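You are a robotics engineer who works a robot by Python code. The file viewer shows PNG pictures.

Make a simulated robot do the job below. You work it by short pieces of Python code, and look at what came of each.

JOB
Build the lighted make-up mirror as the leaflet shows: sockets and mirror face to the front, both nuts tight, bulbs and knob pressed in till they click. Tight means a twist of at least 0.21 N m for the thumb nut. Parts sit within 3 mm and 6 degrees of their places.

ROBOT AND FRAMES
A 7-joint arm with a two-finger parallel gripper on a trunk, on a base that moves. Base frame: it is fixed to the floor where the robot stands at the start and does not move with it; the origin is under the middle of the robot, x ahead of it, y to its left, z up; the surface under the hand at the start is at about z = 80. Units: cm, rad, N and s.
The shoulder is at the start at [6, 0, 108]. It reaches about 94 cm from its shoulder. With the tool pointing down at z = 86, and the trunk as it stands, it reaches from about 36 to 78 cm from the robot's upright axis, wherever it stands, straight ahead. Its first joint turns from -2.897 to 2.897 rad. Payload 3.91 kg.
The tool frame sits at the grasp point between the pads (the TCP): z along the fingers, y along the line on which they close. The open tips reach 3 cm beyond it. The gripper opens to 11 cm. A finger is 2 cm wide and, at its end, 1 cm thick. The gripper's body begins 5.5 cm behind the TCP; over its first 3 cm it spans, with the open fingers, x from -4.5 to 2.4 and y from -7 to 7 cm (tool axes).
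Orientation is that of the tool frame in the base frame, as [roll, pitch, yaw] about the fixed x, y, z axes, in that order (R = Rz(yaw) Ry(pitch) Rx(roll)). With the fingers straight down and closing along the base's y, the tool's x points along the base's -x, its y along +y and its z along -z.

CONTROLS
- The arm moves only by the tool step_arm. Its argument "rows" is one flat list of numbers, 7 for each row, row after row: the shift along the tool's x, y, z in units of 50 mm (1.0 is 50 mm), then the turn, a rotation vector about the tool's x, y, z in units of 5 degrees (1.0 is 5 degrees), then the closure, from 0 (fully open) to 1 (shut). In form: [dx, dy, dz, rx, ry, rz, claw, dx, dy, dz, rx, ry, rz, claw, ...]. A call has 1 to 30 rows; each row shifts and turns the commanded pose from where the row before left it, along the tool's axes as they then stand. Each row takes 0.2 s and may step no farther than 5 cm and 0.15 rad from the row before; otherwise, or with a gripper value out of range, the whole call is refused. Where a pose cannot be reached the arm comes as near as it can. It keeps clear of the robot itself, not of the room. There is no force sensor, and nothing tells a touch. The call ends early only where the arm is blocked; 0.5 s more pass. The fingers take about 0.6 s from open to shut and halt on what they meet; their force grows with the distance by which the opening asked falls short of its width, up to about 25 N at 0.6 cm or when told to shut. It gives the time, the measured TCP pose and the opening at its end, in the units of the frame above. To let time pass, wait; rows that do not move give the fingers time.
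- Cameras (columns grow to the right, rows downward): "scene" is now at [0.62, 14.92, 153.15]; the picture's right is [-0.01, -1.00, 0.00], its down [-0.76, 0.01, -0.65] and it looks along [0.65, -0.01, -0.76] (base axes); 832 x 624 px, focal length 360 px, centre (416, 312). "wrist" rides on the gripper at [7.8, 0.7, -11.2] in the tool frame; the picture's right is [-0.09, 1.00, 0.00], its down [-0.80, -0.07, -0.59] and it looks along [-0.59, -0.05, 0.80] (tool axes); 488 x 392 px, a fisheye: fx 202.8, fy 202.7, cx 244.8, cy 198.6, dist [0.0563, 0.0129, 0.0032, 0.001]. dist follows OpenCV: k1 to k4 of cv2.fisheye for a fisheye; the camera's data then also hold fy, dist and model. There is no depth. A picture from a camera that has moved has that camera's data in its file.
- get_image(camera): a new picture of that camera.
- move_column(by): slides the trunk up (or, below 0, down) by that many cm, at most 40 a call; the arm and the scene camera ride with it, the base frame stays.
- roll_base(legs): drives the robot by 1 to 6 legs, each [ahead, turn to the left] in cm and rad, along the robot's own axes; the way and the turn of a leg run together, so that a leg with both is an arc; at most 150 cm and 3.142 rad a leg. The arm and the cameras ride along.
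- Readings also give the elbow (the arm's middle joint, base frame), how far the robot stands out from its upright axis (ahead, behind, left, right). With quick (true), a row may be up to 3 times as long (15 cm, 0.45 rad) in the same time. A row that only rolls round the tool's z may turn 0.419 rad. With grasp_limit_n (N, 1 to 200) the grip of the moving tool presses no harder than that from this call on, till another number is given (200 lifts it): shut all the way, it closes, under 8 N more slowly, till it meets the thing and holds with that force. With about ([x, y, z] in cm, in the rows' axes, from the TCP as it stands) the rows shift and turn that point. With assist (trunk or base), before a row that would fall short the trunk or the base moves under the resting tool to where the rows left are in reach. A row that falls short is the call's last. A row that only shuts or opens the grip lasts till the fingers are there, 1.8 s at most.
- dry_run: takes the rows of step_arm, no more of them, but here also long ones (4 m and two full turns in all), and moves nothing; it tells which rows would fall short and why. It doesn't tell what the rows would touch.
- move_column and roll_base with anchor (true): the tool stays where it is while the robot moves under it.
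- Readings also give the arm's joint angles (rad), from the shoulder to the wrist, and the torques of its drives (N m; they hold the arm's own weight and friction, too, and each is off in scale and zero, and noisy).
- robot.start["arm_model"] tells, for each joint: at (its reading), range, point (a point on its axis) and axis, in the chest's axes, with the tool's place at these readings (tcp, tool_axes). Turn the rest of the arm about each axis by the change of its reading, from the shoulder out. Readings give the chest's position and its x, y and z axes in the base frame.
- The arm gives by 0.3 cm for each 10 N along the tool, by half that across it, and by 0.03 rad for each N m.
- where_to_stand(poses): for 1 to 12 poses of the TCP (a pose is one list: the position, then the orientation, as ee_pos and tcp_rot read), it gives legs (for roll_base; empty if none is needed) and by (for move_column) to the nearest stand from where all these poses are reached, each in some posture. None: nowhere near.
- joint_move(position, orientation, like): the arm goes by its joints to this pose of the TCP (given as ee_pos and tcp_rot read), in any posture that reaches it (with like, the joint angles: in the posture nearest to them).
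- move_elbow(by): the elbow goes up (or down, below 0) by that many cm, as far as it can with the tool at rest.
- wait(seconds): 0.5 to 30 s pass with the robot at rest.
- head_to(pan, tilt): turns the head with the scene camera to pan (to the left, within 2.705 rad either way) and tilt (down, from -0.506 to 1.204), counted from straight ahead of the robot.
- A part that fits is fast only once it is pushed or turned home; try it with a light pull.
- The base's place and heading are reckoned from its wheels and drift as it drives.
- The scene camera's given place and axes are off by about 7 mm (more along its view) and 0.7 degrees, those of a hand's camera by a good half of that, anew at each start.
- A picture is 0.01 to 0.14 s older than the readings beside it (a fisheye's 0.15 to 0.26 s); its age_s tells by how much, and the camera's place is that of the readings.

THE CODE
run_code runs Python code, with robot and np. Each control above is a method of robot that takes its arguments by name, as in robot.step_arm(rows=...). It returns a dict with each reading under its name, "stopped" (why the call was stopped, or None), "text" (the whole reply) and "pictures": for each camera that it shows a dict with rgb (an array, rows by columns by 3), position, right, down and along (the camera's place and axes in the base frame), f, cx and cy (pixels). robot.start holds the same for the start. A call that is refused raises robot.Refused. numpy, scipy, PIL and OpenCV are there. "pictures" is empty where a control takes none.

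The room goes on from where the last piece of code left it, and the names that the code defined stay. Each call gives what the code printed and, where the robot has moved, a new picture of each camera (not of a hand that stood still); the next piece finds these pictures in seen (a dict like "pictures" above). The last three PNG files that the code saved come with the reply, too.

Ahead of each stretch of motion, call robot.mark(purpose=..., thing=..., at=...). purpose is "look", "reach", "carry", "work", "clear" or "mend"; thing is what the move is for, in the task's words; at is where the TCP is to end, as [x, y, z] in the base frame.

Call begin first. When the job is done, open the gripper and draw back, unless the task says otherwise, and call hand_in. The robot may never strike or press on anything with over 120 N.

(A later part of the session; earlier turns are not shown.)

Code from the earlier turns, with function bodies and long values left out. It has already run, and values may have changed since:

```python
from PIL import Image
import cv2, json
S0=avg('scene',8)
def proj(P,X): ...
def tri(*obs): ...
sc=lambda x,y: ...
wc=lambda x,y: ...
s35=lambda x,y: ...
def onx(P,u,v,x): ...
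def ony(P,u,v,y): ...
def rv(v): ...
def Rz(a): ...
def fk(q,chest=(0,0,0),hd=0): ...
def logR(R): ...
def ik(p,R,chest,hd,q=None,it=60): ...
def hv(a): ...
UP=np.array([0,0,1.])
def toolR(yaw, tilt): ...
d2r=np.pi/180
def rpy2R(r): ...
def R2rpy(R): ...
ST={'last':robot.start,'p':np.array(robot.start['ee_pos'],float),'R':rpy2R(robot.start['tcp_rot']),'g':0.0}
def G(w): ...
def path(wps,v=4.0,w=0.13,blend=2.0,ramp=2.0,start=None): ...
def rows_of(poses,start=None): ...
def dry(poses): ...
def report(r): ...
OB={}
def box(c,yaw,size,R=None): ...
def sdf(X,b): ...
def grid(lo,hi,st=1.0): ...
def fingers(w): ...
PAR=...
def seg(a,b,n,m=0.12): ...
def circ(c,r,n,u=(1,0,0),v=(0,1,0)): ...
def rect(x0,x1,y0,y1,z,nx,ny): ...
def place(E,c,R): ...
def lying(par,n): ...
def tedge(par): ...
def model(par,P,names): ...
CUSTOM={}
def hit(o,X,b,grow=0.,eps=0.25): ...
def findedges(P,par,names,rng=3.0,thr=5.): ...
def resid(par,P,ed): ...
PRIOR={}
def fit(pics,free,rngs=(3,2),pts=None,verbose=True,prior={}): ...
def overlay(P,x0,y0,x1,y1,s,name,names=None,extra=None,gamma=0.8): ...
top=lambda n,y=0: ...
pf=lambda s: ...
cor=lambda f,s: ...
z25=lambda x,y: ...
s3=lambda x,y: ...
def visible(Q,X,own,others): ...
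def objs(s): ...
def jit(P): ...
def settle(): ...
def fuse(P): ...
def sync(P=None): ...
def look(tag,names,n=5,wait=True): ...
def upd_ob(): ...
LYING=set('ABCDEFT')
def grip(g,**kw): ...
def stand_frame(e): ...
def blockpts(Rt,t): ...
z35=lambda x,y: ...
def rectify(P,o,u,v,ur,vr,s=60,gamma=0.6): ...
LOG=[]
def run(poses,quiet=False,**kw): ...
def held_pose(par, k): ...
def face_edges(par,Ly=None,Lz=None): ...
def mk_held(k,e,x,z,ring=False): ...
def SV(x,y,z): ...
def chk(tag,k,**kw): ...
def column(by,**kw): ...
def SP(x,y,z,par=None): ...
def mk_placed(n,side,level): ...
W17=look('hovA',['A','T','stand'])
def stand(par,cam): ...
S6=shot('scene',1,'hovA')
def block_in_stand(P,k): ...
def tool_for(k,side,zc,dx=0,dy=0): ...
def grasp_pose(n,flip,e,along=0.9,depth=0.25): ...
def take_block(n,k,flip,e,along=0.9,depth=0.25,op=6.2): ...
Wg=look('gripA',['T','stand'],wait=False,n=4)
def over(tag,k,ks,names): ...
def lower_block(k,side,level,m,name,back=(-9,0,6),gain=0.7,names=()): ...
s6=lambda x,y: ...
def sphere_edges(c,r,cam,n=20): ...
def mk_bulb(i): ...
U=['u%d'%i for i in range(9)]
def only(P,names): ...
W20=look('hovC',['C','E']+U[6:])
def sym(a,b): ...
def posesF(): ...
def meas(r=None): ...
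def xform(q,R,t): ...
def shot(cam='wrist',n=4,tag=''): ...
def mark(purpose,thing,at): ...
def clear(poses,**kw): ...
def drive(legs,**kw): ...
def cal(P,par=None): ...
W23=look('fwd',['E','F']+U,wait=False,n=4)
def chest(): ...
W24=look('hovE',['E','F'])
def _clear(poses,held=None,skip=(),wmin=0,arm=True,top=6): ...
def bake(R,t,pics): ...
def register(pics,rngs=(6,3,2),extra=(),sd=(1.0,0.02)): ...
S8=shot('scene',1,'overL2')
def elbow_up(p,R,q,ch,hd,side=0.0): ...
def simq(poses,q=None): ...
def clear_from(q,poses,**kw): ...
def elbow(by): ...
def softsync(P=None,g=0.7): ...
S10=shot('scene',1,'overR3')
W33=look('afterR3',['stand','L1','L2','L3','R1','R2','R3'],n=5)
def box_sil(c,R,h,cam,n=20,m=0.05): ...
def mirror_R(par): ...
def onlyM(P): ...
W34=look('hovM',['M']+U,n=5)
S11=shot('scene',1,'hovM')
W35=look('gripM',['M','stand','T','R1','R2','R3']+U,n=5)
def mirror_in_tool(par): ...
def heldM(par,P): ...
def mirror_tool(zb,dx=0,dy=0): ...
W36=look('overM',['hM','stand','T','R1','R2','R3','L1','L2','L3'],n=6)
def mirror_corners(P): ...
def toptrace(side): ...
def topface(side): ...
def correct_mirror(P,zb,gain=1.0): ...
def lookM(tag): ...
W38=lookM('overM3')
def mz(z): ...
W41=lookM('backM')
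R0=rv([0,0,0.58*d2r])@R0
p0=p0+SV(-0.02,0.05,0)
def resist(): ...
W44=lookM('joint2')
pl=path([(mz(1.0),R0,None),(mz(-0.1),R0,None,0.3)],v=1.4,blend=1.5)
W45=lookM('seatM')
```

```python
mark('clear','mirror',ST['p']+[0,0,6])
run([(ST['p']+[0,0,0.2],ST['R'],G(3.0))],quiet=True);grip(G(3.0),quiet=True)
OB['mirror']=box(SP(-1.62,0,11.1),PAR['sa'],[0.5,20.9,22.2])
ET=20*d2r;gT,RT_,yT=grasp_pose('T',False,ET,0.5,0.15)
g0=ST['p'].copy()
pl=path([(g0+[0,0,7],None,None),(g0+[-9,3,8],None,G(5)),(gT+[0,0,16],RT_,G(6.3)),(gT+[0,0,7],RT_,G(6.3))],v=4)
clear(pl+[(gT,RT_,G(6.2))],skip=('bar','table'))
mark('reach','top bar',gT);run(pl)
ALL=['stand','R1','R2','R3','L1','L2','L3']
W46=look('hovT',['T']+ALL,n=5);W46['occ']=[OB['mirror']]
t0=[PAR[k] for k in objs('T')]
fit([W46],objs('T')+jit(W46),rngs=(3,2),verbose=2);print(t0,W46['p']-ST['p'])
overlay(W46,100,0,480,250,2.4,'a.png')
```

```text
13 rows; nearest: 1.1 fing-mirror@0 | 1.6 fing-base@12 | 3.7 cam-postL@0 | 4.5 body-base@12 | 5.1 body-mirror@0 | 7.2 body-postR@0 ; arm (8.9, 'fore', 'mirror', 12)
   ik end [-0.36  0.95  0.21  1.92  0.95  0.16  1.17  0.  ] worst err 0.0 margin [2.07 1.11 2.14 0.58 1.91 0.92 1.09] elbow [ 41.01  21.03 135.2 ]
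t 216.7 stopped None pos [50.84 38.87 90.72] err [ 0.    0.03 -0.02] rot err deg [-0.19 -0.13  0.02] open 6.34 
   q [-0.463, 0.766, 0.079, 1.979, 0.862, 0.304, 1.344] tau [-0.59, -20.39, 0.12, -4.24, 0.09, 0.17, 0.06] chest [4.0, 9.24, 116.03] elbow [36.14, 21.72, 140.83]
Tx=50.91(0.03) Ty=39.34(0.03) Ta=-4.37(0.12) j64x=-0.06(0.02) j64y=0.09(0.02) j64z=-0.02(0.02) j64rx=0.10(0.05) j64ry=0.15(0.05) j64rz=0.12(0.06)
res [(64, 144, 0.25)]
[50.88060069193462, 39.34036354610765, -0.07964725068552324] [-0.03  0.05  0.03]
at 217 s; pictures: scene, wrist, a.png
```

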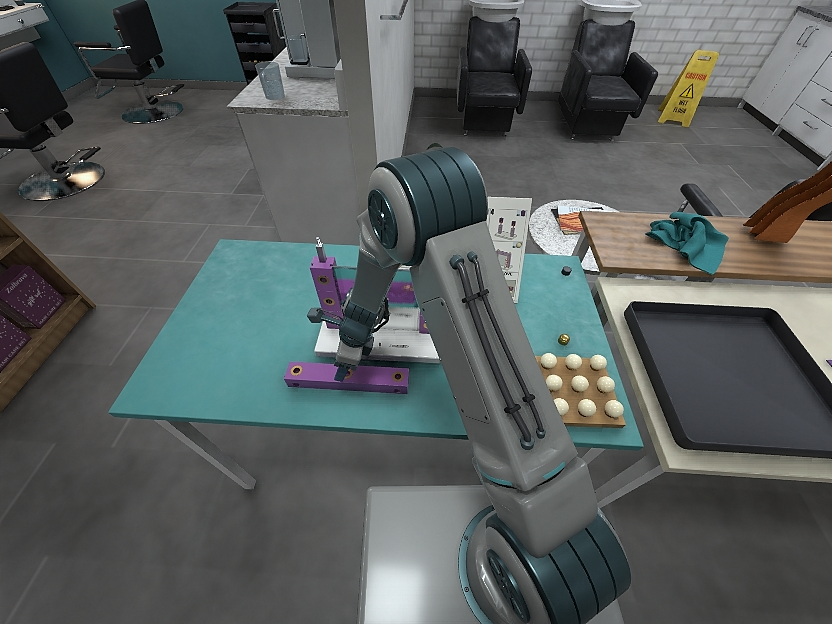

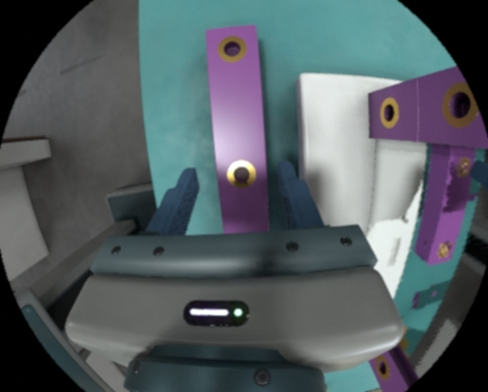

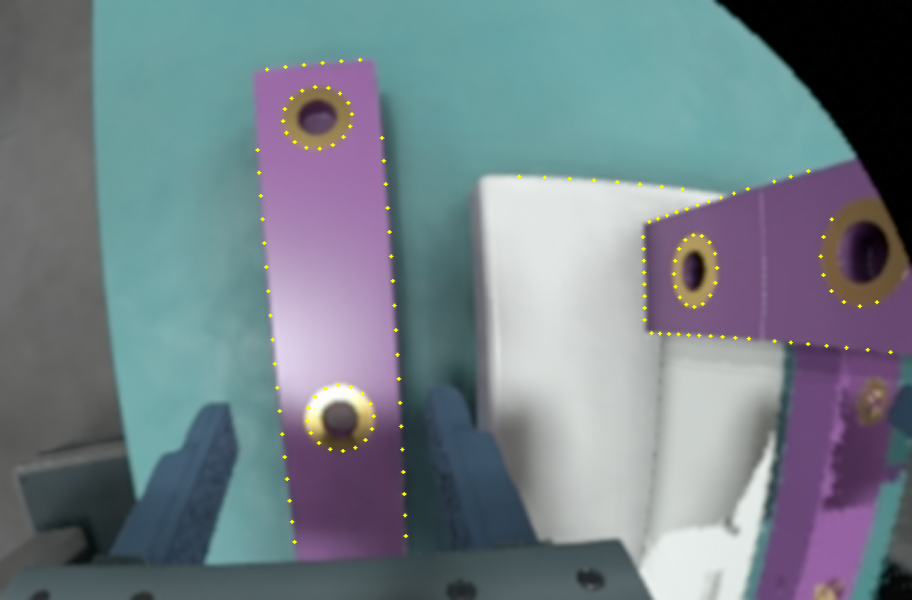

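```python
PAR['Tx'],PAR['Ty'],PAR['Ta']=t0
gT,RT_,yT=grasp_pose('T',False,ET,0.5,0.15)
run(path([(gT+[0,0,4],RT_,G(6.1)),(gT,RT_,G(6.1),0.6)],v=2.5),quiet=True);r=grip(1.0)
W47=look('gripT',['T']+ALL,n=5);W47['occ']=[OB['mirror']]
for P in (W44,W45): P['names']=['stand','T','tL','L1','L2','L3'];P['occ']=[box(SP(-1.62,0,15),PAR['sa'],[0.6,21,30])]
s0=[PAR[k] for k in('sx','sy','sa')]
fit([W44,W45,W46,W47],['sx','sy','sa']+sum([jit(P) for P in (W44,W45,W46,W47)],[]),rngs=(2,2),verbose=2);print(s0[:2],s0[2]/d2r)
Q=cal(W47);RW=rv([0,-np.pi/2,0])
Rl=Rz(PAR['Ta']);cl=np.array([PAR['Tx'],PAR['Ty'],PAR['zt']+PAR['H']])
tb=RW@Rl.T@(Q['p']-cl);Rtb=RW@Rl.T@Q['R'];print('tool in bar frame',tb,logR((RW@toolR(-np.pi/2,-ET)).T@Rtb)/d2r)
```

```text
t 219.7 stopped None pos [50.9  38.59 83.72] err [ 0.06 -0.25 -0.02] rot err deg [-0.12 -0.02  0.17] open 5.0 
   q [-0.347, 0.949, 0.215, 1.927, 0.906, 0.157, 1.211] tau [-1.08, -21.21, 0.78, -3.6, -0.01, -0.1, -0.08] chest [4.01, 9.24, 116.03] elbow [41.02, 20.63, 134.99]
sx=67.09(0.02) sy=31.07(0.01) sa=-4.65(0.09) j62x=-0.01(0.02) j62y=0.03(0.02) j62z=-0.01(0.03) j62rx=0.10(0.04) j62ry=0.05(0.03) j62rz=-0.04(0.05) j63x=-0.00(0.03) j63y=0.03(0.02) j63z=0.01(0.03) j63rx=0.02(0.06) j63ry=0.00(0.05) j63rz=-0.02(0.06) j64x=-0.07(0.02) j64y=0.05(0.02) j64z=0.02(0.02) j64rx=0.10(0.05) j64ry=0.13(0.05) j64rz=-0.03(0.05) j65x=-0.04(0.02) j65y=0.06(0.02) j65z=-0.04(0.02) j65rx=0.05(0.06) j65ry=0.09(0.06) j65rz=-0.02(0.05)
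res [(62, 189, 0.18), (63, 32, 0.08), (64, 143, 0.2), (65, 80, 0.42)]
[67.07, 31.164402422736032] -4.38
tool in bar frame [ 0.21 -0.52 -0.01] [ 0.08 -0.03 -0.15]
at 220 s; pictures: scene, wrist
```

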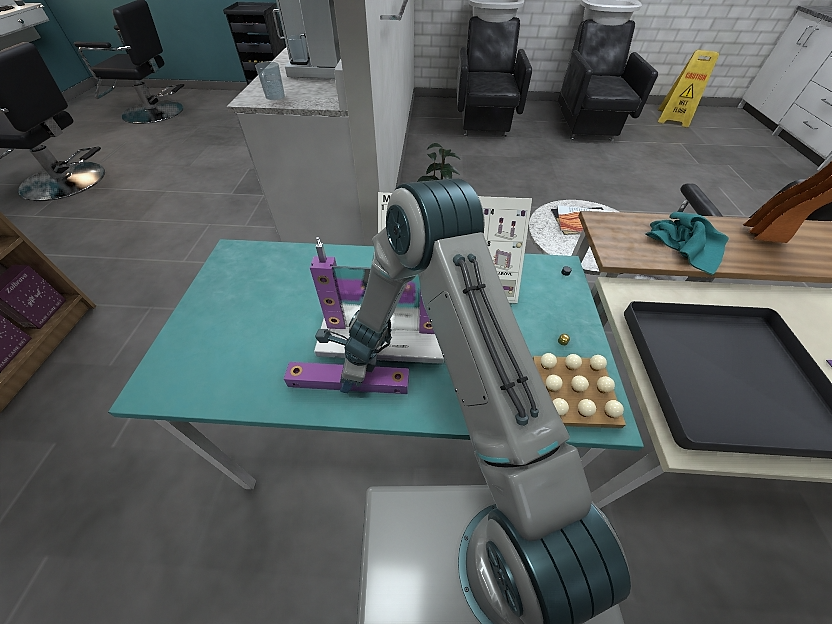

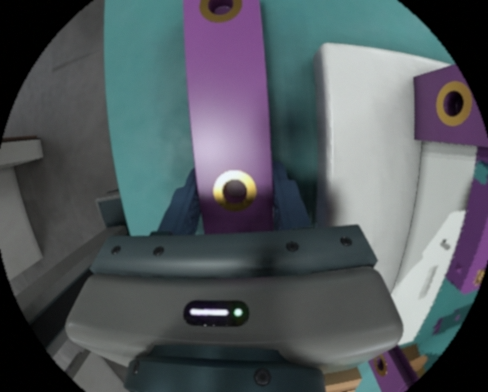

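```python
BL_=['L1','L2','L3','R1','R2','R3']
W47['names']=ALL
RECENT=[W33,W34,W35,W36,W38,W41,W44,W46,W47]
W35['names']=['stand','T','R1','R2','R3']+U;W36['names']=W38['names']=W41['names']=['stand','T','tL','L1','L2','L3']
for P in (W36,W38,W41): P['occ']=[box(P['p']+P['R']@[0,0,9.55],PAR['sa'],[0.6,21,22.3])]
fit(RECENT+[S11],['sx','sy','sa','sp','hole']+objs(BL_)+objs('T')+sum([jit(P) for P in RECENT],[]),rngs=(2,2),prior={'hole':(2.62,0.03)})
upd_ob()
PAR.update(tx=0.2,ty=-0.52,tz=0.,ta=ET,trx=0.,trz=0.)
PRIOR.update(tx=(0.2,0.05),ty=(-0.52,0.1),tz=(0,0.04),ta=(ET,0.003),trx=(0,0.004),trz=(0,0.004))
def bar_in_tool(par):
    Rb=rv([par['trx'],0,par['trz']])@(RW@toolR(-np.pi/2,-par['ta'])).T;return Rb,-Rb@np.array([par['tx'],par['ty'],par['tz']])
def heldT(par,P):
    Rb,o=bar_in_tool(par);R=P['R']@Rb;c=P['p']+P['R']@o
    E=[seg([0,-15,s*2.5],[0,15,s*2.5],50,0.02) for s in(-1,1)]+[seg([0,15,-2.5],[0,15,2.5],8)]+[circ([0,y,0],par['ro'],20,(0,1,0),(0,0,1)) for y in(-12.5,0,12.5)]
    return (*place(E,c,R),[(c+R@[1.95,0,0],R,np.array([1.95,15,2.5]))])
CUSTOM['hT']=heldT;HT=['tx','ty','tz','ta','trx','trz']
def bar_tool(zb,dx=0,dy=0):
    Rb,o=bar_in_tool(PAR);R=Rz(PAR['sa'])@Rb.T;return SP(-PAR['hole']+dx,dy,zb+2.5)-R@o,R
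Rb,o=bar_in_tool(PAR);heldt=grid([0,-15,-2.5],[3.9,15,2.5])@Rb.T+o
LYING.discard('T');upd_ob()
pt,Rt=bar_tool(30.0);pt0,_=bar_tool(31.5,dx=-4.5)
g0=ST['p'].copy();Rmid=Rz(PAR['sa'])@rv([0,-np.pi/4,0])@toolR(-np.pi/2,-ET)
plT=path([(g0+[0,0,5],None,None,0.6),([53,35,104],Rmid,None),(pt0+[-2,0,0],Rt,None),(pt,Rt,None,0.6)],v=3.5,w=0.11)
clear(plT,held=heldt,wmin=5,skip=('table',));clear_from(simq(plT),path([(bar_tool(22.5)[0],Rt,None)],start=plT[-1]),wmin=5)
```

```text
sx=67.10(0.01) sy=31.11(0.01) sa=-4.55(0.05) sp=25.05(0.02) hole=2.63(0.02) L1x=-0.02(0.02) L1y=0.02(0.02) L1a=-0.10(0.45) L2x=-0.05(0.03) L2y=-0.01(0.03) L2a=-0.59(0.48) L3x=-0.03(0.03) L3y=0.01(0.03) L3a=-0.63(0.65) R1x=0.00(0.02) R1y=-0.04(0.03) R1a=-0.26(0.48) R2x=0.00(0.03) R2y=-0.07(0.02) R2a=-0.85(0.40) R3x=-0.03(0.02) R3y=0.02(0.02) R3a=-1.34(0.30) Tx=50.92(0.01) Ty=39.31(0.01) Ta=-4.51(0.05)
res [(49, 269, 0.22), (50, 521, 0.18), (52, 372, 0.18), (53, 182, 0.16), (56, 184, 0.15), (59, 176, 0.17), (62, 191, 0.17), (64, 144, 0.19), (65, 34, 0.37), (51, 430, 0.18)]
22 rows; nearest: 1.0 held-postL@21 | 1.0 held-postR@21 | 2.5 fing-base@0 | 4.2 held-base@0 | 5.0 body-base@0 | 5.3 body-mirror@21 ; arm (8.9, 'fore', 'mirror', 0)
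   ik end [-0.03  0.59  0.48  2.25  0.17 -1.26  1.26  0.  ] worst err 0.0 margin [2.46 1.12 1.94 0.13 1.94 0.69 1.69] elbow [ 34.04  11.35 145.86]
4 rows; nearest: -0.2 fing-mirror@3 | 4.2 body-mirror@3 | 4.8 body-R3@1 | 5.7 body-R2@3 | 7.5 body-postR@0 | 7.9 fing-R3@3 ; arm (11.0, 'wrist', 'R3', 3)
   ik end [-0.07  0.8   0.43  2.22  0.1  -1.43  1.25  0.  ] worst err 0.0 margin [2.79 1.26 2.09 0.32 2.7  0.57 1.75] elbow [ 39.61  12.38 140.23]
at 220 s; pictures: none, as the robot has not moved
```

```python
mark('carry','top bar',pt);run(plT)
def bar_holes(P):
    Q=cal(P);Rb,o=bar_in_tool(PAR);R=Q['R']@Rb;c=Q['p']+Q['R']@o;Rs=Rz(PAR['sa'])
    return np.array([Rs.T@(c+R@[PAR['hole'],s*12.5,-2.5]-SP(0,s*12.5,0)) for s in(1,-1)]),logR(Rs.T@R)/d2r
def lookT(tag):
    P=look(tag,['hT']+ALL,n=6);P['tops']=['L3','R3'];P['occ']=[OB['mirror']]
    fit([P],jit(P)+HT,rngs=(3,2),verbose=2);h,a=bar_holes(P);print(h,'rot',a,'err',P['p']-ST['p'],logR(P['R']@ST['R'].T)/d2r,ST['last']['joint torques']);return P,h,a
W48,h,a=lookT('overT')
ex=np.array([SP(x,s*12.52+y,z) for s in(-1,1) for x,y,z in[(-.64,-.64,26.95),(-.64,.64,26.95),(0,0,29.0)]])
overlay(W48,130,0,480,392,2.6,'a.png',extra=ex,gamma=0.7)
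```

```text
t 225.0 stopped None pos [ 64.56  30.74 115.26] err [-0.09 -0.04 -0.16] rot err deg [-0.11 -0.26  0.16] open 5.0 
   q [-0.04, 0.59, 0.468, 2.253, 0.161, -1.267, 1.264] tau [-0.03, -18.29, 2.03, -5.85, -0.51, -1.51, 0.02] chest [4.07, 9.28, 116.07] elbow [34.01, 11.36, 145.56]
j66x=-0.05(0.02) j66y=0.06(0.02) j66z=-0.05(0.03) j66rx=0.09(0.05) j66ry=0.13(0.05) j66rz=0.09(0.05) tx=0.17(0.03) ty=-0.43(0.02) tz=-0.02(0.01) ta=20.05(0.16) trx=0.02(0.21) trz=-0.20(0.12)
res [(66, 133, 0.31)]
[[-0.1  -0.06 29.79]
 [-0.   -0.06 29.88]] rot [-0.2  -0.12  0.21] err [-0.03 -0.05 -0.1 ] [-0.1  -0.2   0.16] [-0.7, -18.9, 1.92, -5.7, -0.4, -1.64, -0.02]
at 226 s; pictures: scene, wrist, a.png
```

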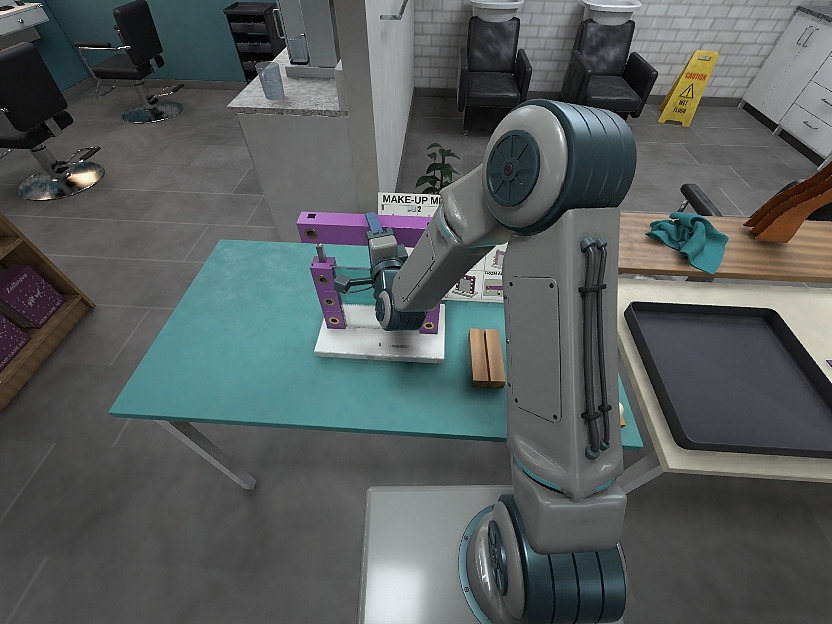

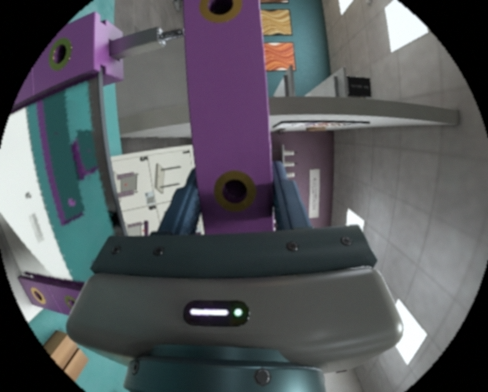

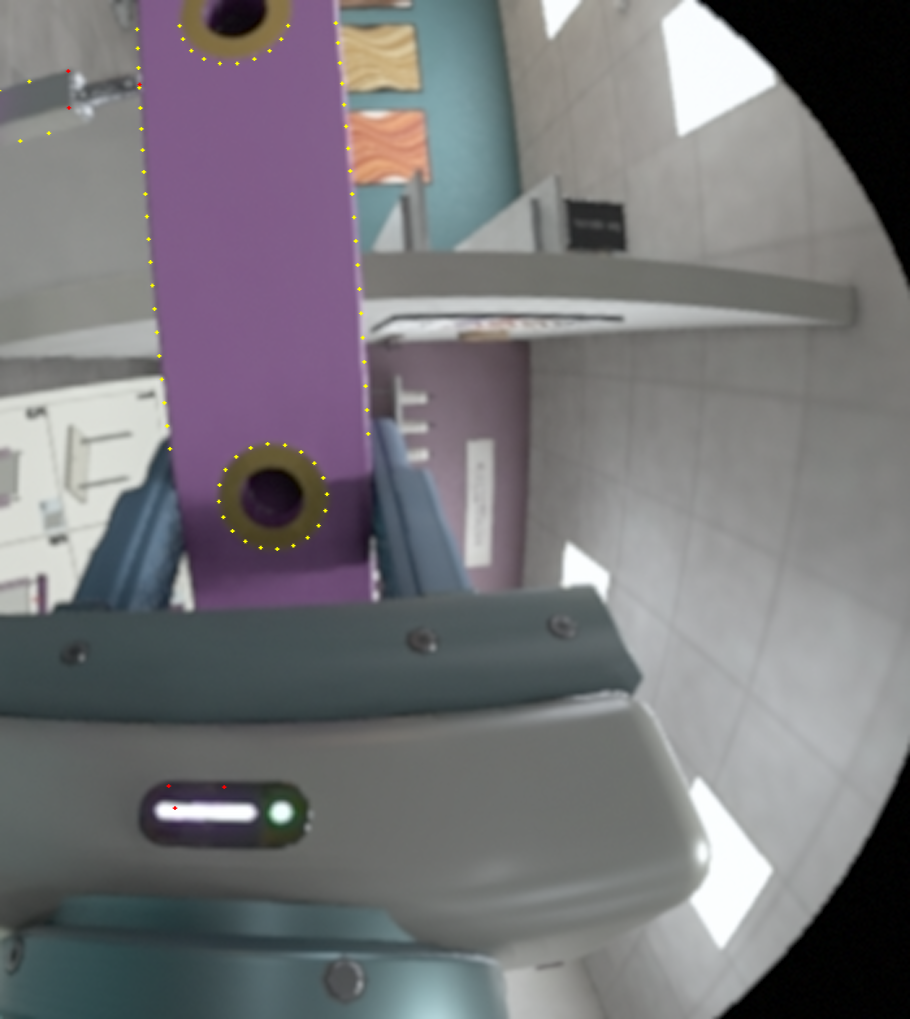

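```python
mark('work','top bar',bar_tool(22.5)[0])
Rt=rv(-0.7*SV(*a)*d2r)@ST['R'];p0=ST['p']+SV(0.05,0.05,0);z0=29.83
def tz(z): return p0+[0,0,z-z0]
run(path([(tz(29.4),Rt,None),(tz(27.6),Rt,None),(tz(26.5),Rt,None,0.45)],v=0.7,blend=1.0))
W49,h,a=lookT('inT')
```

```text
t 227.6 stopped None pos [ 64.83  30.72 112.06] err [ 0.13 -0.11 -0.03] rot err deg [-0.17 -0.19  0.14] open 5.0 
   q [-0.056, 0.675, 0.45, 2.246, 0.14, -1.344, 1.258] tau [-0.99, -18.72, 2.47, -5.14, -0.51, -1.51, -0.07] chest [4.05, 9.28, 116.07] elbow [36.23, 11.85, 143.51]
j67x=-0.10(0.02) j67y=0.04(0.02) j67z=-0.06(0.02) j67rx=-0.01(0.05) j67ry=0.21(0.05) j67rz=0.05(0.05) tx=0.19(0.04) ty=-0.44(0.02) tz=-0.02(0.01) ta=20.02(0.16) trx=-0.01(0.21) trz=-0.10(0.13)
res [(67, 147, 0.28)]
[[ 0.03 -0.05 26.54]
 [ 0.02 -0.05 26.64]] rot [-0.23  0.08 -0.02] err [ 0.06 -0.05  0.01] [-0.26 -0.15  0.1 ] [-0.78, -19.37, 2.87, -5.02, -0.51, -1.55, -0.04]
at 228 s; pictures: scene, wrist
```

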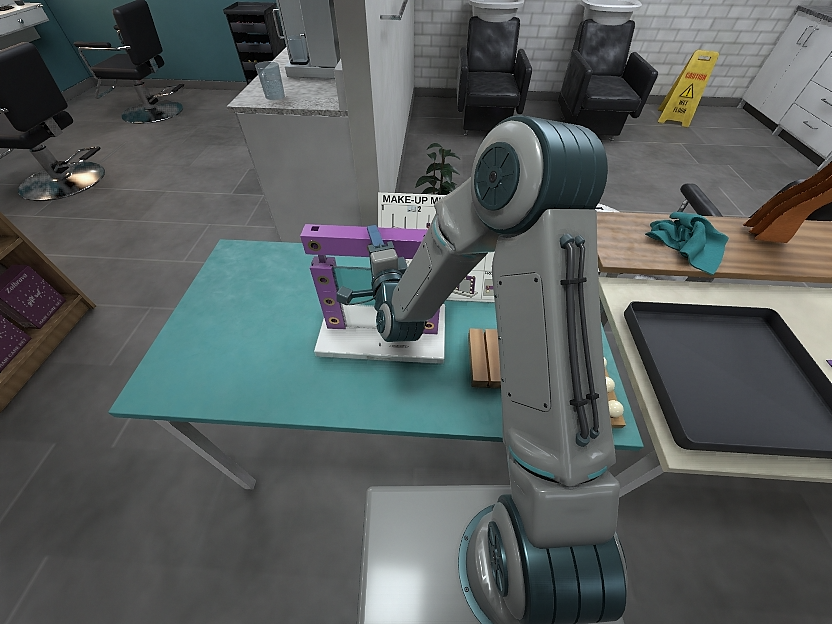

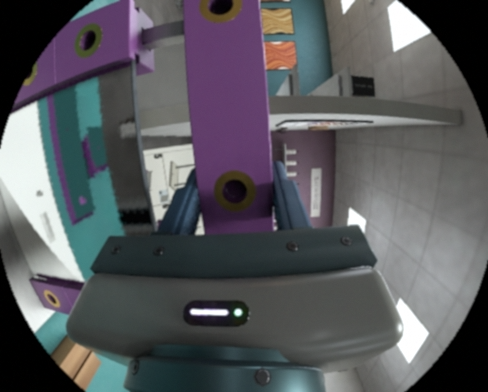

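```python
Rt=rv(SV(0.15*d2r,0,0))@Rt
r=run(path([(tz(24.1),Rt,None)],v=0.7,blend=1.5));assert resist()<0.25
p1=ST['p'].copy()
run([(p1+[0,0,0.1],Rt,G(5.15)),(p1+[0,0,0.25],Rt,G(5.5)),(p1+[0,0,0.35],Rt,G(5.7)),(p1+[0,0,0.35],Rt,G(5.7))]+path([(p1+SV(-2.85,0,0.35),Rt,G(5.7))],v=0.7,blend=1.5,start=(p1+[0,0,0.35],Rt,G(5.7))))
W50=look('tipT',ALL,n=5)
overlay(W50,80,0,330,250,4,'a.png',gamma=0.7,names=[])
```

```text
t 229.5 stopped None pos [ 64.55  30.74 109.8 ] err [-0.15 -0.09  0.11] rot err deg [-0.32 -0.18  0.14] open 4.98 
   q [-0.066, 0.742, 0.436, 2.236, 0.12, -1.398, 1.257] tau [-1.12, -19.87, 2.79, -4.05, -0.5, -1.54, -0.07] chest [4.07, 9.27, 116.07] elbow [37.98, 12.15, 141.42]
t 231.8 stopped None pos [ 61.82  31.07 110.04] err [-0.03  0.01 -0.  ] rot err deg [-0.23  0.15  0.14] open 5.79 
   q [-0.08, 0.714, 0.459, 2.316, 0.161, -1.452, 1.255] tau [0.11, -19.42, 2.56, -4.53, -0.55, -1.63, 0.07] chest [4.03, 9.28, 116.07] elbow [37.43, 12.48, 142.31]
at 232 s; pictures: scene, wrist, a.png
```

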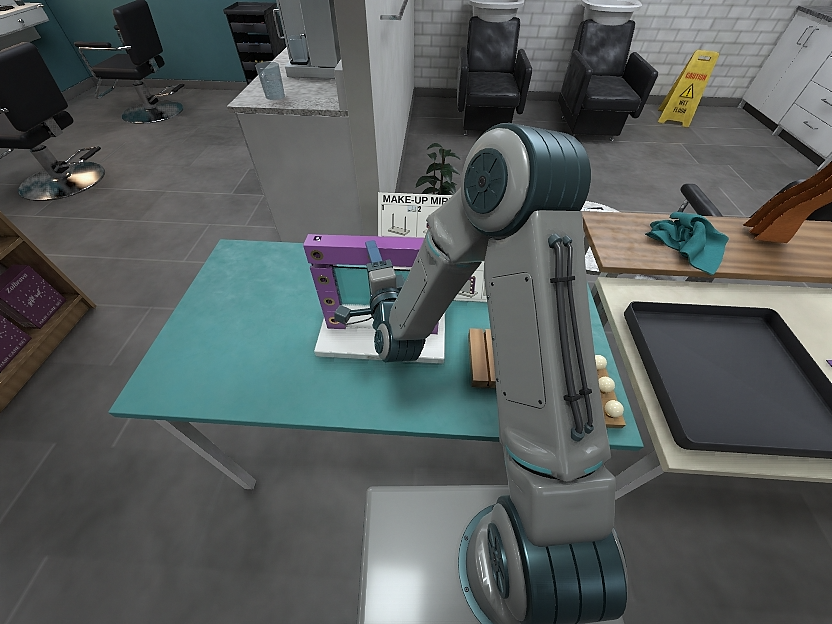

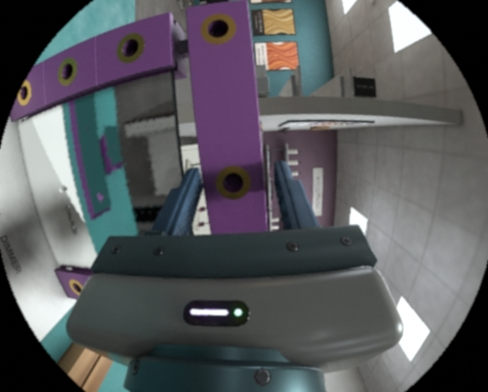

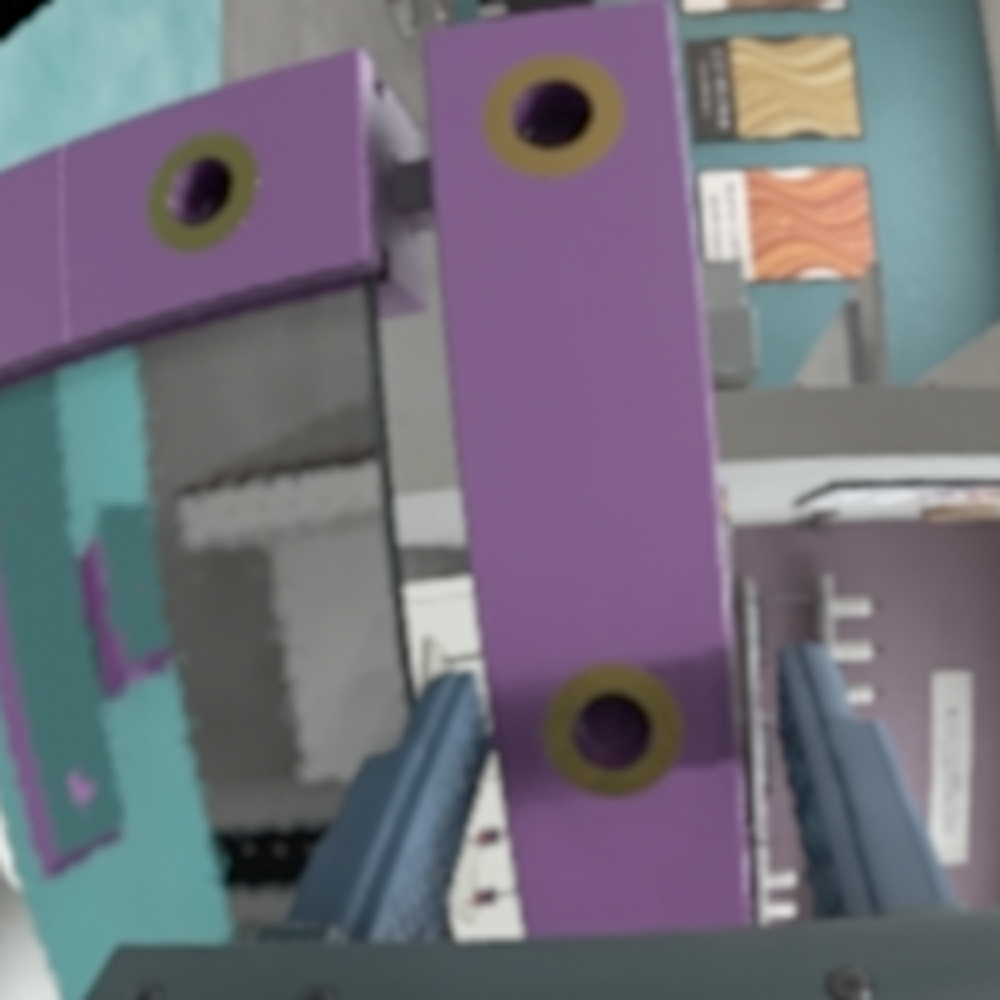

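```python
p1=ST['p'].copy()
run(path([(p1+[0,0,-1.95],None,None)],v=0.5,blend=1.5))
mark('clear','top bar',p1+SV(-7,0,1))
run(path([(p1+SV(-2,0,-1.95),None,None),(p1+SV(-7,-2,1),None,None)],v=2.5))
PAR.update(Qx=0.,Qy=0.,QzL=0.,QzR=0.);PRIOR.update(Qx=(0,0.05),Qy=(0,0.05))
def placedT(par,P):
    R=Rz(par['sa'])@rv([(par['QzL']-par['QzR'])/25,0,0]);c=SP(-par['hole']+par['Qx'],par['Qy'],25+(par['QzL']+par['QzR'])/2,par)
    E=[seg([0,-15,2.5],[0,15,2.5],40,0.02),seg([0,-9.5,-2.5],[0,9.5,-2.5],20,0.02)]+[seg([0,s*15,-2.5],[0,s*15,2.5],6) for s in(-1,1)]+[circ([0,y,0],par['ro'],16,(0,1,0),(0,0,1)) for y in(-12.5,0,12.5)]
    return (*place(E,c,R),[(c+R@[1.95,0,0],R,np.array([1.95,15,2.5]))])
CUSTOM['Q']=placedT;OB['topbar']=box(SP(-0.65,0,25),PAR['sa'],[3.9,30,5]);ALL.append('Q')
W51=look('afterT',ALL,n=5);W51['occ']=[OB['mirror']];S13=shot('scene',1,'afterT');S13['names']=ALL;S13['occ']=[OB['mirror']]
fit([W51,S13],['Qx','Qy','QzL','QzR']+jit(W51),rngs=(3,2))
def zoom(P,X,half=22,s=8,gamma=0.8):
    u,v=np.round(proj(cal(P),X)[0]).astype(int);a=np.pad(P['rgb'],((half,half),(half,half),(0,0)))[v:v+2*half,u:u+2*half]
    a=cv2.resize(a.astype(np.float32),None,fx=s,fy=s,interpolation=cv2.INTER_CUBIC);Q=cal(P)
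    print(P['id'],'cm/px',round(np.linalg.norm(np.array(X)-Q['position'])/Q['f'],3),end='; ')
    return (255*(np.clip(a,0,255)/255)**gamma).astype(np.uint8)
n1=[43.55,-1.5,81];n2=[62.5,-18.6,81];kn=[90,-27.1,81]
Image.fromarray(np.vstack([np.hstack([zoom(Wg,n1),zoom(W17,n1),zoom(W35,n1)]),np.hstack([zoom(W24,n2),zoom(W20,kn),zoom(S8,n2)])])).save('a.png')
```

```text
t 233.9 stopped None pos [ 61.95  31.11 108.23] err [0.1  0.05 0.14] rot err deg [-0.19 -0.02  0.08] open 5.73 
   q [-0.091, 0.773, 0.443, 2.3, 0.14, -1.496, 1.255] tau [-0.68, -17.64, 1.88, -3.54, -0.35, -1.13, -0.02] chest [4.04, 9.27, 116.07] elbow [39.09, 13.18, 140.69]
t 235.6 stopped None pos [ 54.62  29.73 111.22] err [-0.1   0.11  0.18] rot err deg [-0.19 -0.02  0.08] open 5.73 
   q [-0.093, 0.646, 0.508, 2.527, 0.227, -1.609, 1.278] tau [-0.44, -14.71, 1.53, -2.74, -0.34, -1.12, -0.03] chest [4.04, 9.27, 116.07] elbow [35.41, 12.93, 144.14]
Qx=0.01(0.03) Qy=0.02(0.02) QzL=0.04(0.03) QzR=0.03(0.04)
res [(69, 221, 0.25), (70, 154, 0.27)]
24 cm/px 0.103; 22 cm/px 0.132; 52 cm/px 0.162; 34 cm/px 0.139; 28 cm/px 0.189; 36 cm/px 0.274;
at 236 s; pictures: scene, wrist, a.png
```

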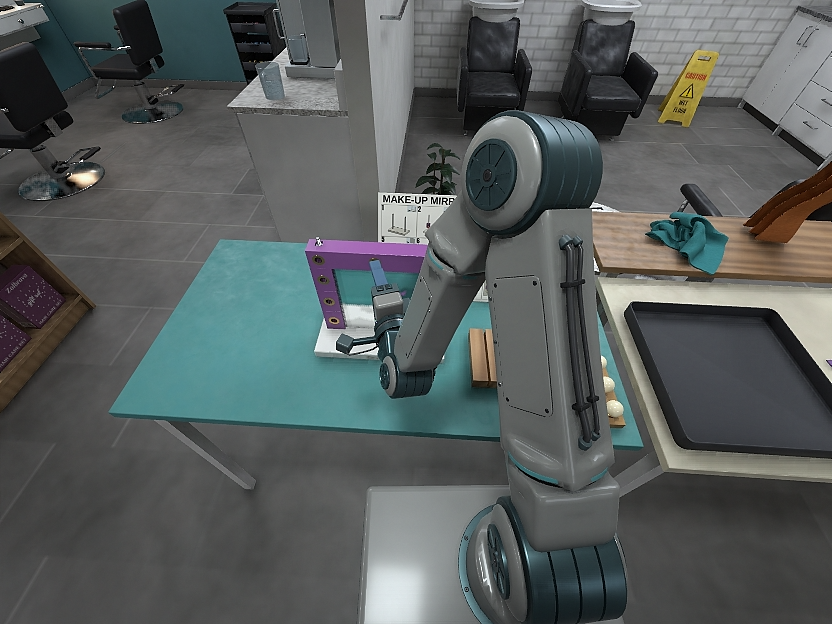

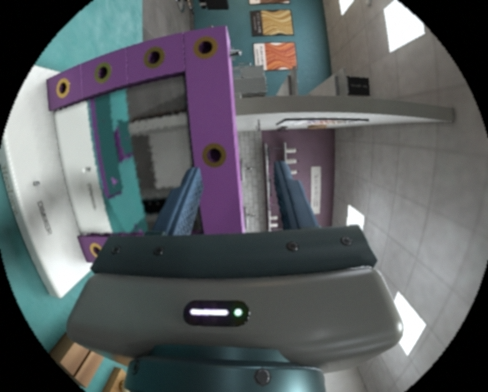

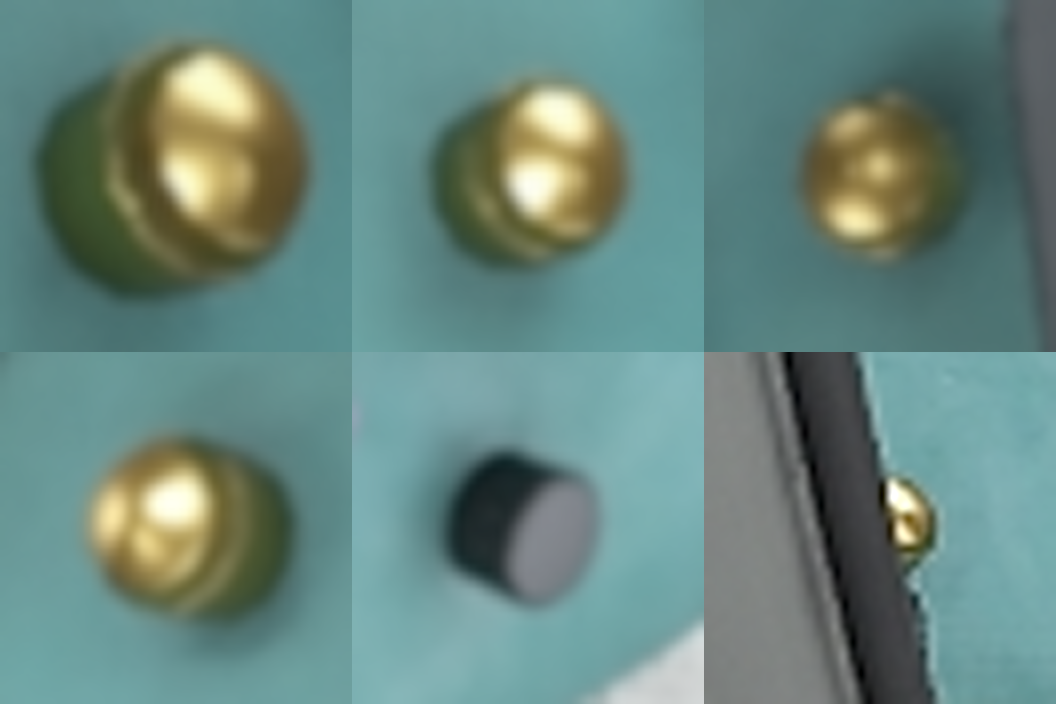

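```python
def rev_sil(c,R,r,h,cam,r2=0,h2=0,n=28):
    """silhouette of a cylinder (radius r, from 0 to h along R's z) with a dome (radius r2, height h2) on top"""
    cl=R.T@(cam-c);mid=np.array([0,0,h/2]);d=mid-cl;D=np.linalg.norm(d);d/=D
    u=np.cross(d,UP);u/=np.linalg.norm(u)+1e-12;v=np.cross(u,d);X=[];T=[]
    for t in (np.arange(n)+0.5)*2*np.pi/n:
        m=np.cos(t)*u+np.sin(t)*v;m=m-d*r/D;mh=np.array([m[0],m[1],0]);mh/=np.linalg.norm(mh)
        cand=[mh*r,mh*r+[0,0,h]]
        if r2 and m[2]>0:
            s=np.array([r2,r2,h2]);cand.append(s*s*m/np.linalg.norm(s*m)+[0,0,h])
        X.append(max(cand,key=lambda p:p@m));T.append(-np.sin(t)*u+np.cos(t)*v)
    dh=np.array([d[0],d[1],0]);Dh=np.hypot(cl[0],cl[1]);dh/=np.linalg.norm(dh)+1e-12;k=min(r/Dh,0.99)
    for s in(-1,1):
        for z in(0.25,0.5,0.75): X.append(s*u*r*np.sqrt(1-k*k)-dh*r*k+[0,0,z*h]);T.append(UP)
    return np.array(X)@R.T+c,np.array(T)@R.T,[]
PAR.update(N1x=43.55,N1y=-1.5,N2x=62.5,N2y=-18.6,Nr=1.42,Nh=1.5,Nr2=1.25,Nh2=1.1,Kx=90.,Ky=-27.1,Kr=1.5,Kh=2.0)
for n in('N1','N2'): CUSTOM[n]=(lambda n:lambda par,P:rev_sil(np.array([par[n+'x'],par[n+'y'],par['zt']]),np.eye(3),par['Nr'],par['Nh'],np.array(P['position']),par['Nr2'],par['Nh2']))(n)
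CUSTOM['K']=lambda par,P:rev_sil(np.array([par['Kx'],par['Ky'],par['zt']]),np.eye(3),par['Kr'],par['Kh'],np.array(P['position']))
NP=[only(P,n) for P,n in[(Wg,['N1']),(W17,['N1']),(W35,['N1','N2']),(W34,['N1','N2']),(W24,['N2']),(W20,['N1','K']),(W23,['N1','N2']),(S6,['N1','N2','K']),(S0,['N1','N2']),(S10,['N1','N2','K'])]]
for P in NP: P['occ']=[]
fit(NP,['N1x','N1y','N2x','N2y','Nr','Nh','Nr2','Nh2','Kx','Ky','Kr','Kh'],rngs=(4,3,2),prior={'Nr2':(1.25,0.15),'Nh':(1.5,0.2)})
def zov(P,X,names,half=22,s=8,extra=None,gamma=0.8):
    u,v=np.round(proj(cal(P),X)[0]).astype(int);h,w=P['rgb'].shape[:2];u=int(np.clip(u,half,w-half));v=int(np.clip(v,half,h-half))
    return overlay(P,u-half,v-half,u+half,v+half,s,None,names=names,extra=extra,gamma=gamma)
Image.fromarray(np.hstack([zov(Wg,n1,['N1']),zov(W24,n2,['N2']),zov(W20,kn,['K'])])).save('a.png')
```

```text
N1x=43.57(0.01) N1y=-1.50(0.01) N2x=62.63(0.02) N2y=-18.57(0.01) Nr=1.34(0.01) Nh=1.57(0.05) Nr2=1.18(0.07) Nh2=1.12(0.13) Kx=90.01(0.05) Ky=-27.17(0.04) Kr=1.36(0.03) Kh=1.65(0.08)
res [(24, 34, 0.42), (22, 34, 0.21), (52, 68, 0.39), (50, 64, 0.29), (34, 34, 0.25), (28, 68, 0.25), (33, 65, 0.24), (23, 102, 0.17), (0, 68, 0.19), (47, 68, 0.1)]
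at 236 s; pictures: a.png
```

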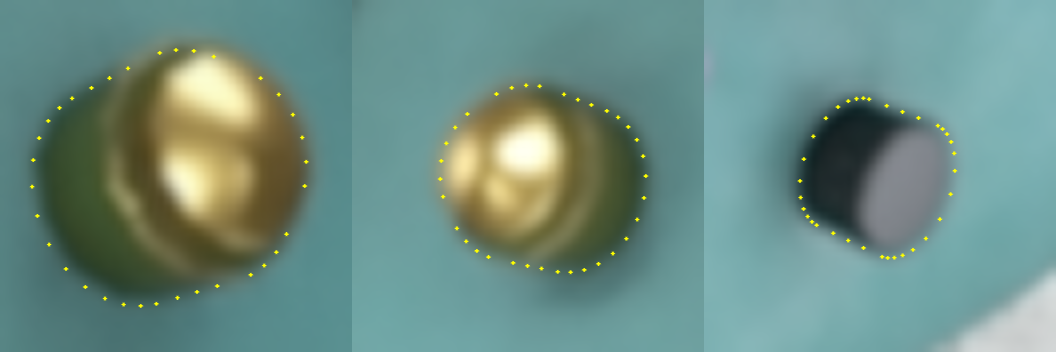

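```python
OB['nut1']=box([PAR['N1x'],PAR['N1y'],81.3],0,[2.7,2.7,2.7]);OB['nut2']=box([PAR['N2x'],PAR['N2y'],81.3],0,[2.7,2.7,2.7])
gN=np.array([PAR['N1x'],PAR['N1y'],PAR['zt']+3.25]);RN=toolR(35*d2r,0)
Rm1=Rz(-5*d2r)@rv([0,-35*d2r,0])@toolR(-55*d2r,-8*d2r)
pl=path([([53,14,108],Rm1,G(5)),(gN+[1,1,14],toolR(20*d2r,0),G(4.4)),(gN+[0,0,5],RN,G(4.4))],v=4,w=0.14)
clear(pl+[(gN,RN,G(4.2))],skip=('nut1','table'))
mark('reach','thumb nut',gN);run(pl)
W52=look('hovN1',['N1']+U,n=6)
fit([W52],['N1x','N1y']+jit(W52),rngs=(3,2),verbose=2);print(W52['p']-ST['p'])
Image.fromarray(zov(W52,[PAR['N1x'],PAR['N1y'],81.3],['N1'],half=40,s=8)).save('a.png')
```

```text
24 rows; nearest: 2.5 body-u3@23 | 3.0 fing-tray@23 | 3.2 body-u0@23 | 3.6 fing-u3@23 | 3.9 fing-u0@23 | 4.4 fing-mstand@23 ; arm (10.4, 'wrist', 'u0', 23)
   ik end [ 0.32  0.84  0.02  2.29 -1.07  0.02  0.15  0.  ] worst err 0.024 margin [2.09 1.22 1.9  0.   1.79 0.45 1.72] elbow [ 39.5   -0.79 138.65]
t 237.1 stopped None pos [ 54.53  27.99 110.74] err [10.96 29.5  22.55] rot err deg [ 89.   -32.94 -85.19] open 5.56 
   q [-0.042, 0.565, 0.501, 2.56, 0.213, -1.442, 1.267] tau [-0.02, -14.74, 1.27, -3.06, -0.23, -1.01, 0.01] chest [4.03, 9.27, 116.07] elbow [33.17, 11.15, 146.44]
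N1x=43.57(30.00) N1y=-1.50(30.00) j71x=0.00(0.03) j71y=0.00(0.03) j71z=0.00(0.03) j71rx=0.00(0.07) j71ry=0.00(0.07) j71rz=0.00(0.07)
res [(71, 0, nan)]
[11.08 29.56 22.62]
at 238 s; pictures: scene, wrist, a.png
```

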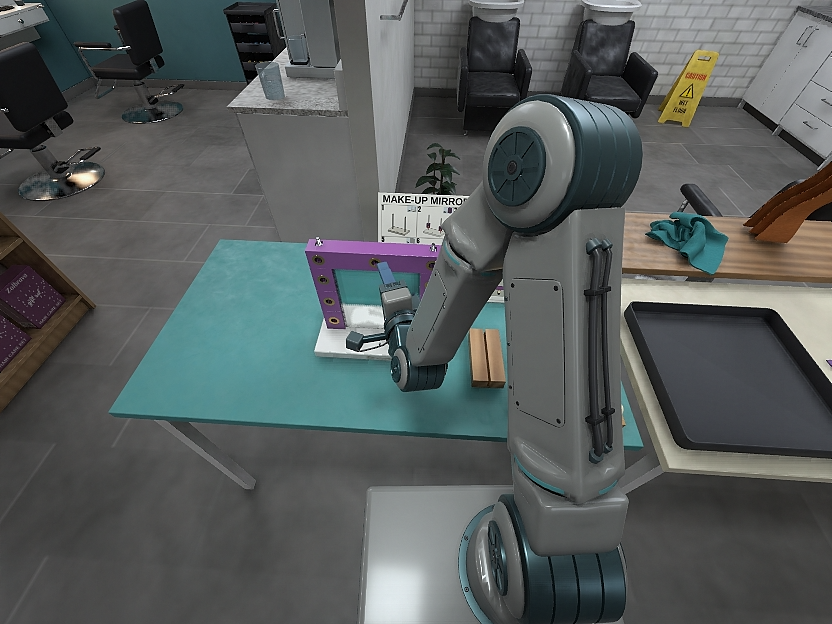

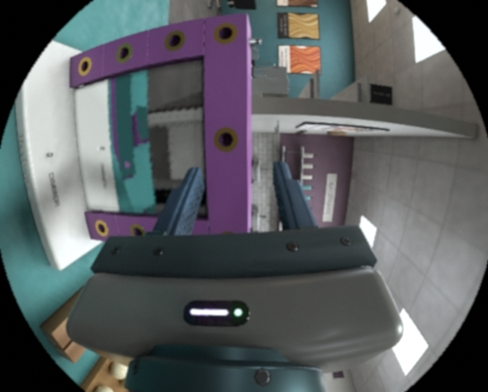

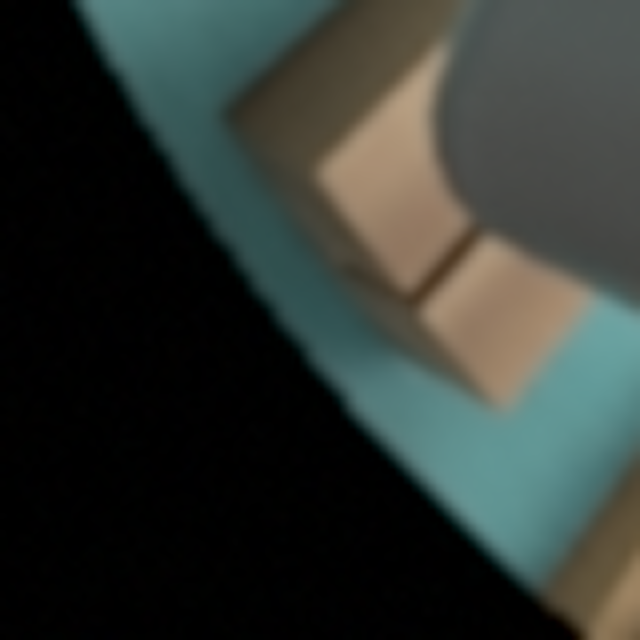

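```python
print(LOG[-1]['text'][:400]);print([k for k in LOG[-1].keys()])
_run2=run
def run(poses,quiet=False,**kw):
    for i in range(0,len(poses),30):
        r=_run2(poses[i:i+30],quiet or i+30<len(poses),**kw);p,R=meas(r)
        if np.linalg.norm(p-ST['p'])>1.5 or np.linalg.norm(logR(R@ST['R'].T))>0.06 or 'short' in r['text']:
            print(r['text'][:300]);report(r);sync();ST['g']=G(r['opening']) if ST['g']<0.99 else 1.0;raise RuntimeError('fell short')
    return r
sync(W52);ST['g']=G(5.6)
Rm1=Rz(-5*d2r)@rv([0,-30*d2r,0])@toolR(-65*d2r,-8*d2r)
pl=path([([54,24,110],Rm1,G(5)),(gN+[2,3,14],toolR(15*d2r,0),G(4.4)),(gN+[0,0,5],RN,G(4.4))],v=4.4,w=0.142)
clear(pl+[(gN,RN,G(4.2))],skip=('nut1','table'))
def reach_ok(poses):
    t=robot.dry_run(rows=[float(x) for x in rows_of(poses[:30]).ravel()])['text'];print(t[:300]);return 'every row is in reach' in t
if reach_ok(pl):
    run(pl)
    W52=look('hovN1',['N1']+U,n=6)
    fit([W52],['N1x','N1y']+jit(W52),rngs=(3,2),verbose=2);print(W52['p']-ST['p'])
    Image.fromarray(zov(W52,[PAR['N1x'],PAR['N1y'],81.3],['N1'],half=40,s=8)).save('a.png')
```

```text
clock: 237.1
ee_pos: [54.54, 27.69, 110.65]
tcp_rot: [1.68, 0.03, 1.844]
opening: 5.56
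joint angles: [-0.042, 0.565, 0.501, 2.56, 0.213, -1.442, 1.267]
joint torques: [-0.02, -14.74, 1.27, -3.06, -0.23, -1.01, 0.01]
elbow: [33.17, 11.15, 146.44]
out of reach, approached as far as the arm can: row 2 (row 2: joint 4 at its end (1 is at the shoulder); short by 0.4 cm and 0.017 rad)
joints allow a tur
['stopped', 'text', 'clock', 'ee_pos', 'tcp_rot', 'opening', 'joint angles', 'joint torques', 'elbow', 'out of reach, approached as far as the arm can', "joints allow a turn about the tool's z of", 'trunk travel left (down, up)', 'robot x, y, heading', 'stands out', 'chest position', 'chest axes', 'head pan, tilt', 'pictures']
24 rows; nearest: 2.5 body-u3@23 | 3.0 fing-tray@23 | 3.2 body-u0@23 | 3.6 fing-u3@23 | 3.9 fing-u0@23 | 4.4 fing-mstand@23 ; arm (10.4, 'wrist', 'u0', 23)
   ik end [ 0.29  0.84 -0.02  2.29  0.9   0.01 -1.82  0.  ] worst err 0.0 margin [1.64 1.22 1.57 0.01 1.66 0.63 1.19] elbow [ 39.78   0.08 138.65]
every row is in reach
t 243.9 stopped None pos [43.54 -1.64 88.17] err [-0.03 -0.14 -0.02] rot err deg [ 0.04  0.1  -0.11] open 4.39 
   q [0.257, 0.689, -0.052, 2.335, 0.271, 0.124, -1.178] tau [-0.37, -17.21, -1.26, -2.55, 0.07, 0.13, 0.01] chest [4.05, 9.27, 116.02] elbow [35.93, 1.54, 143.3]
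N1x=43.54(0.03) N1y=-1.52(0.03) j72x=-0.03(0.02) j72y=-0.05(0.02) j72z=-0.05(0.02) j72rx=-0.05(0.06) j72ry=0.08(0.05) j72rz=-0.09(0.05)
res [(72, 169, 0.44)]
[-0.08 -0.06  0.04]
at 244 s; pictures: scene, wrist, a.png
```

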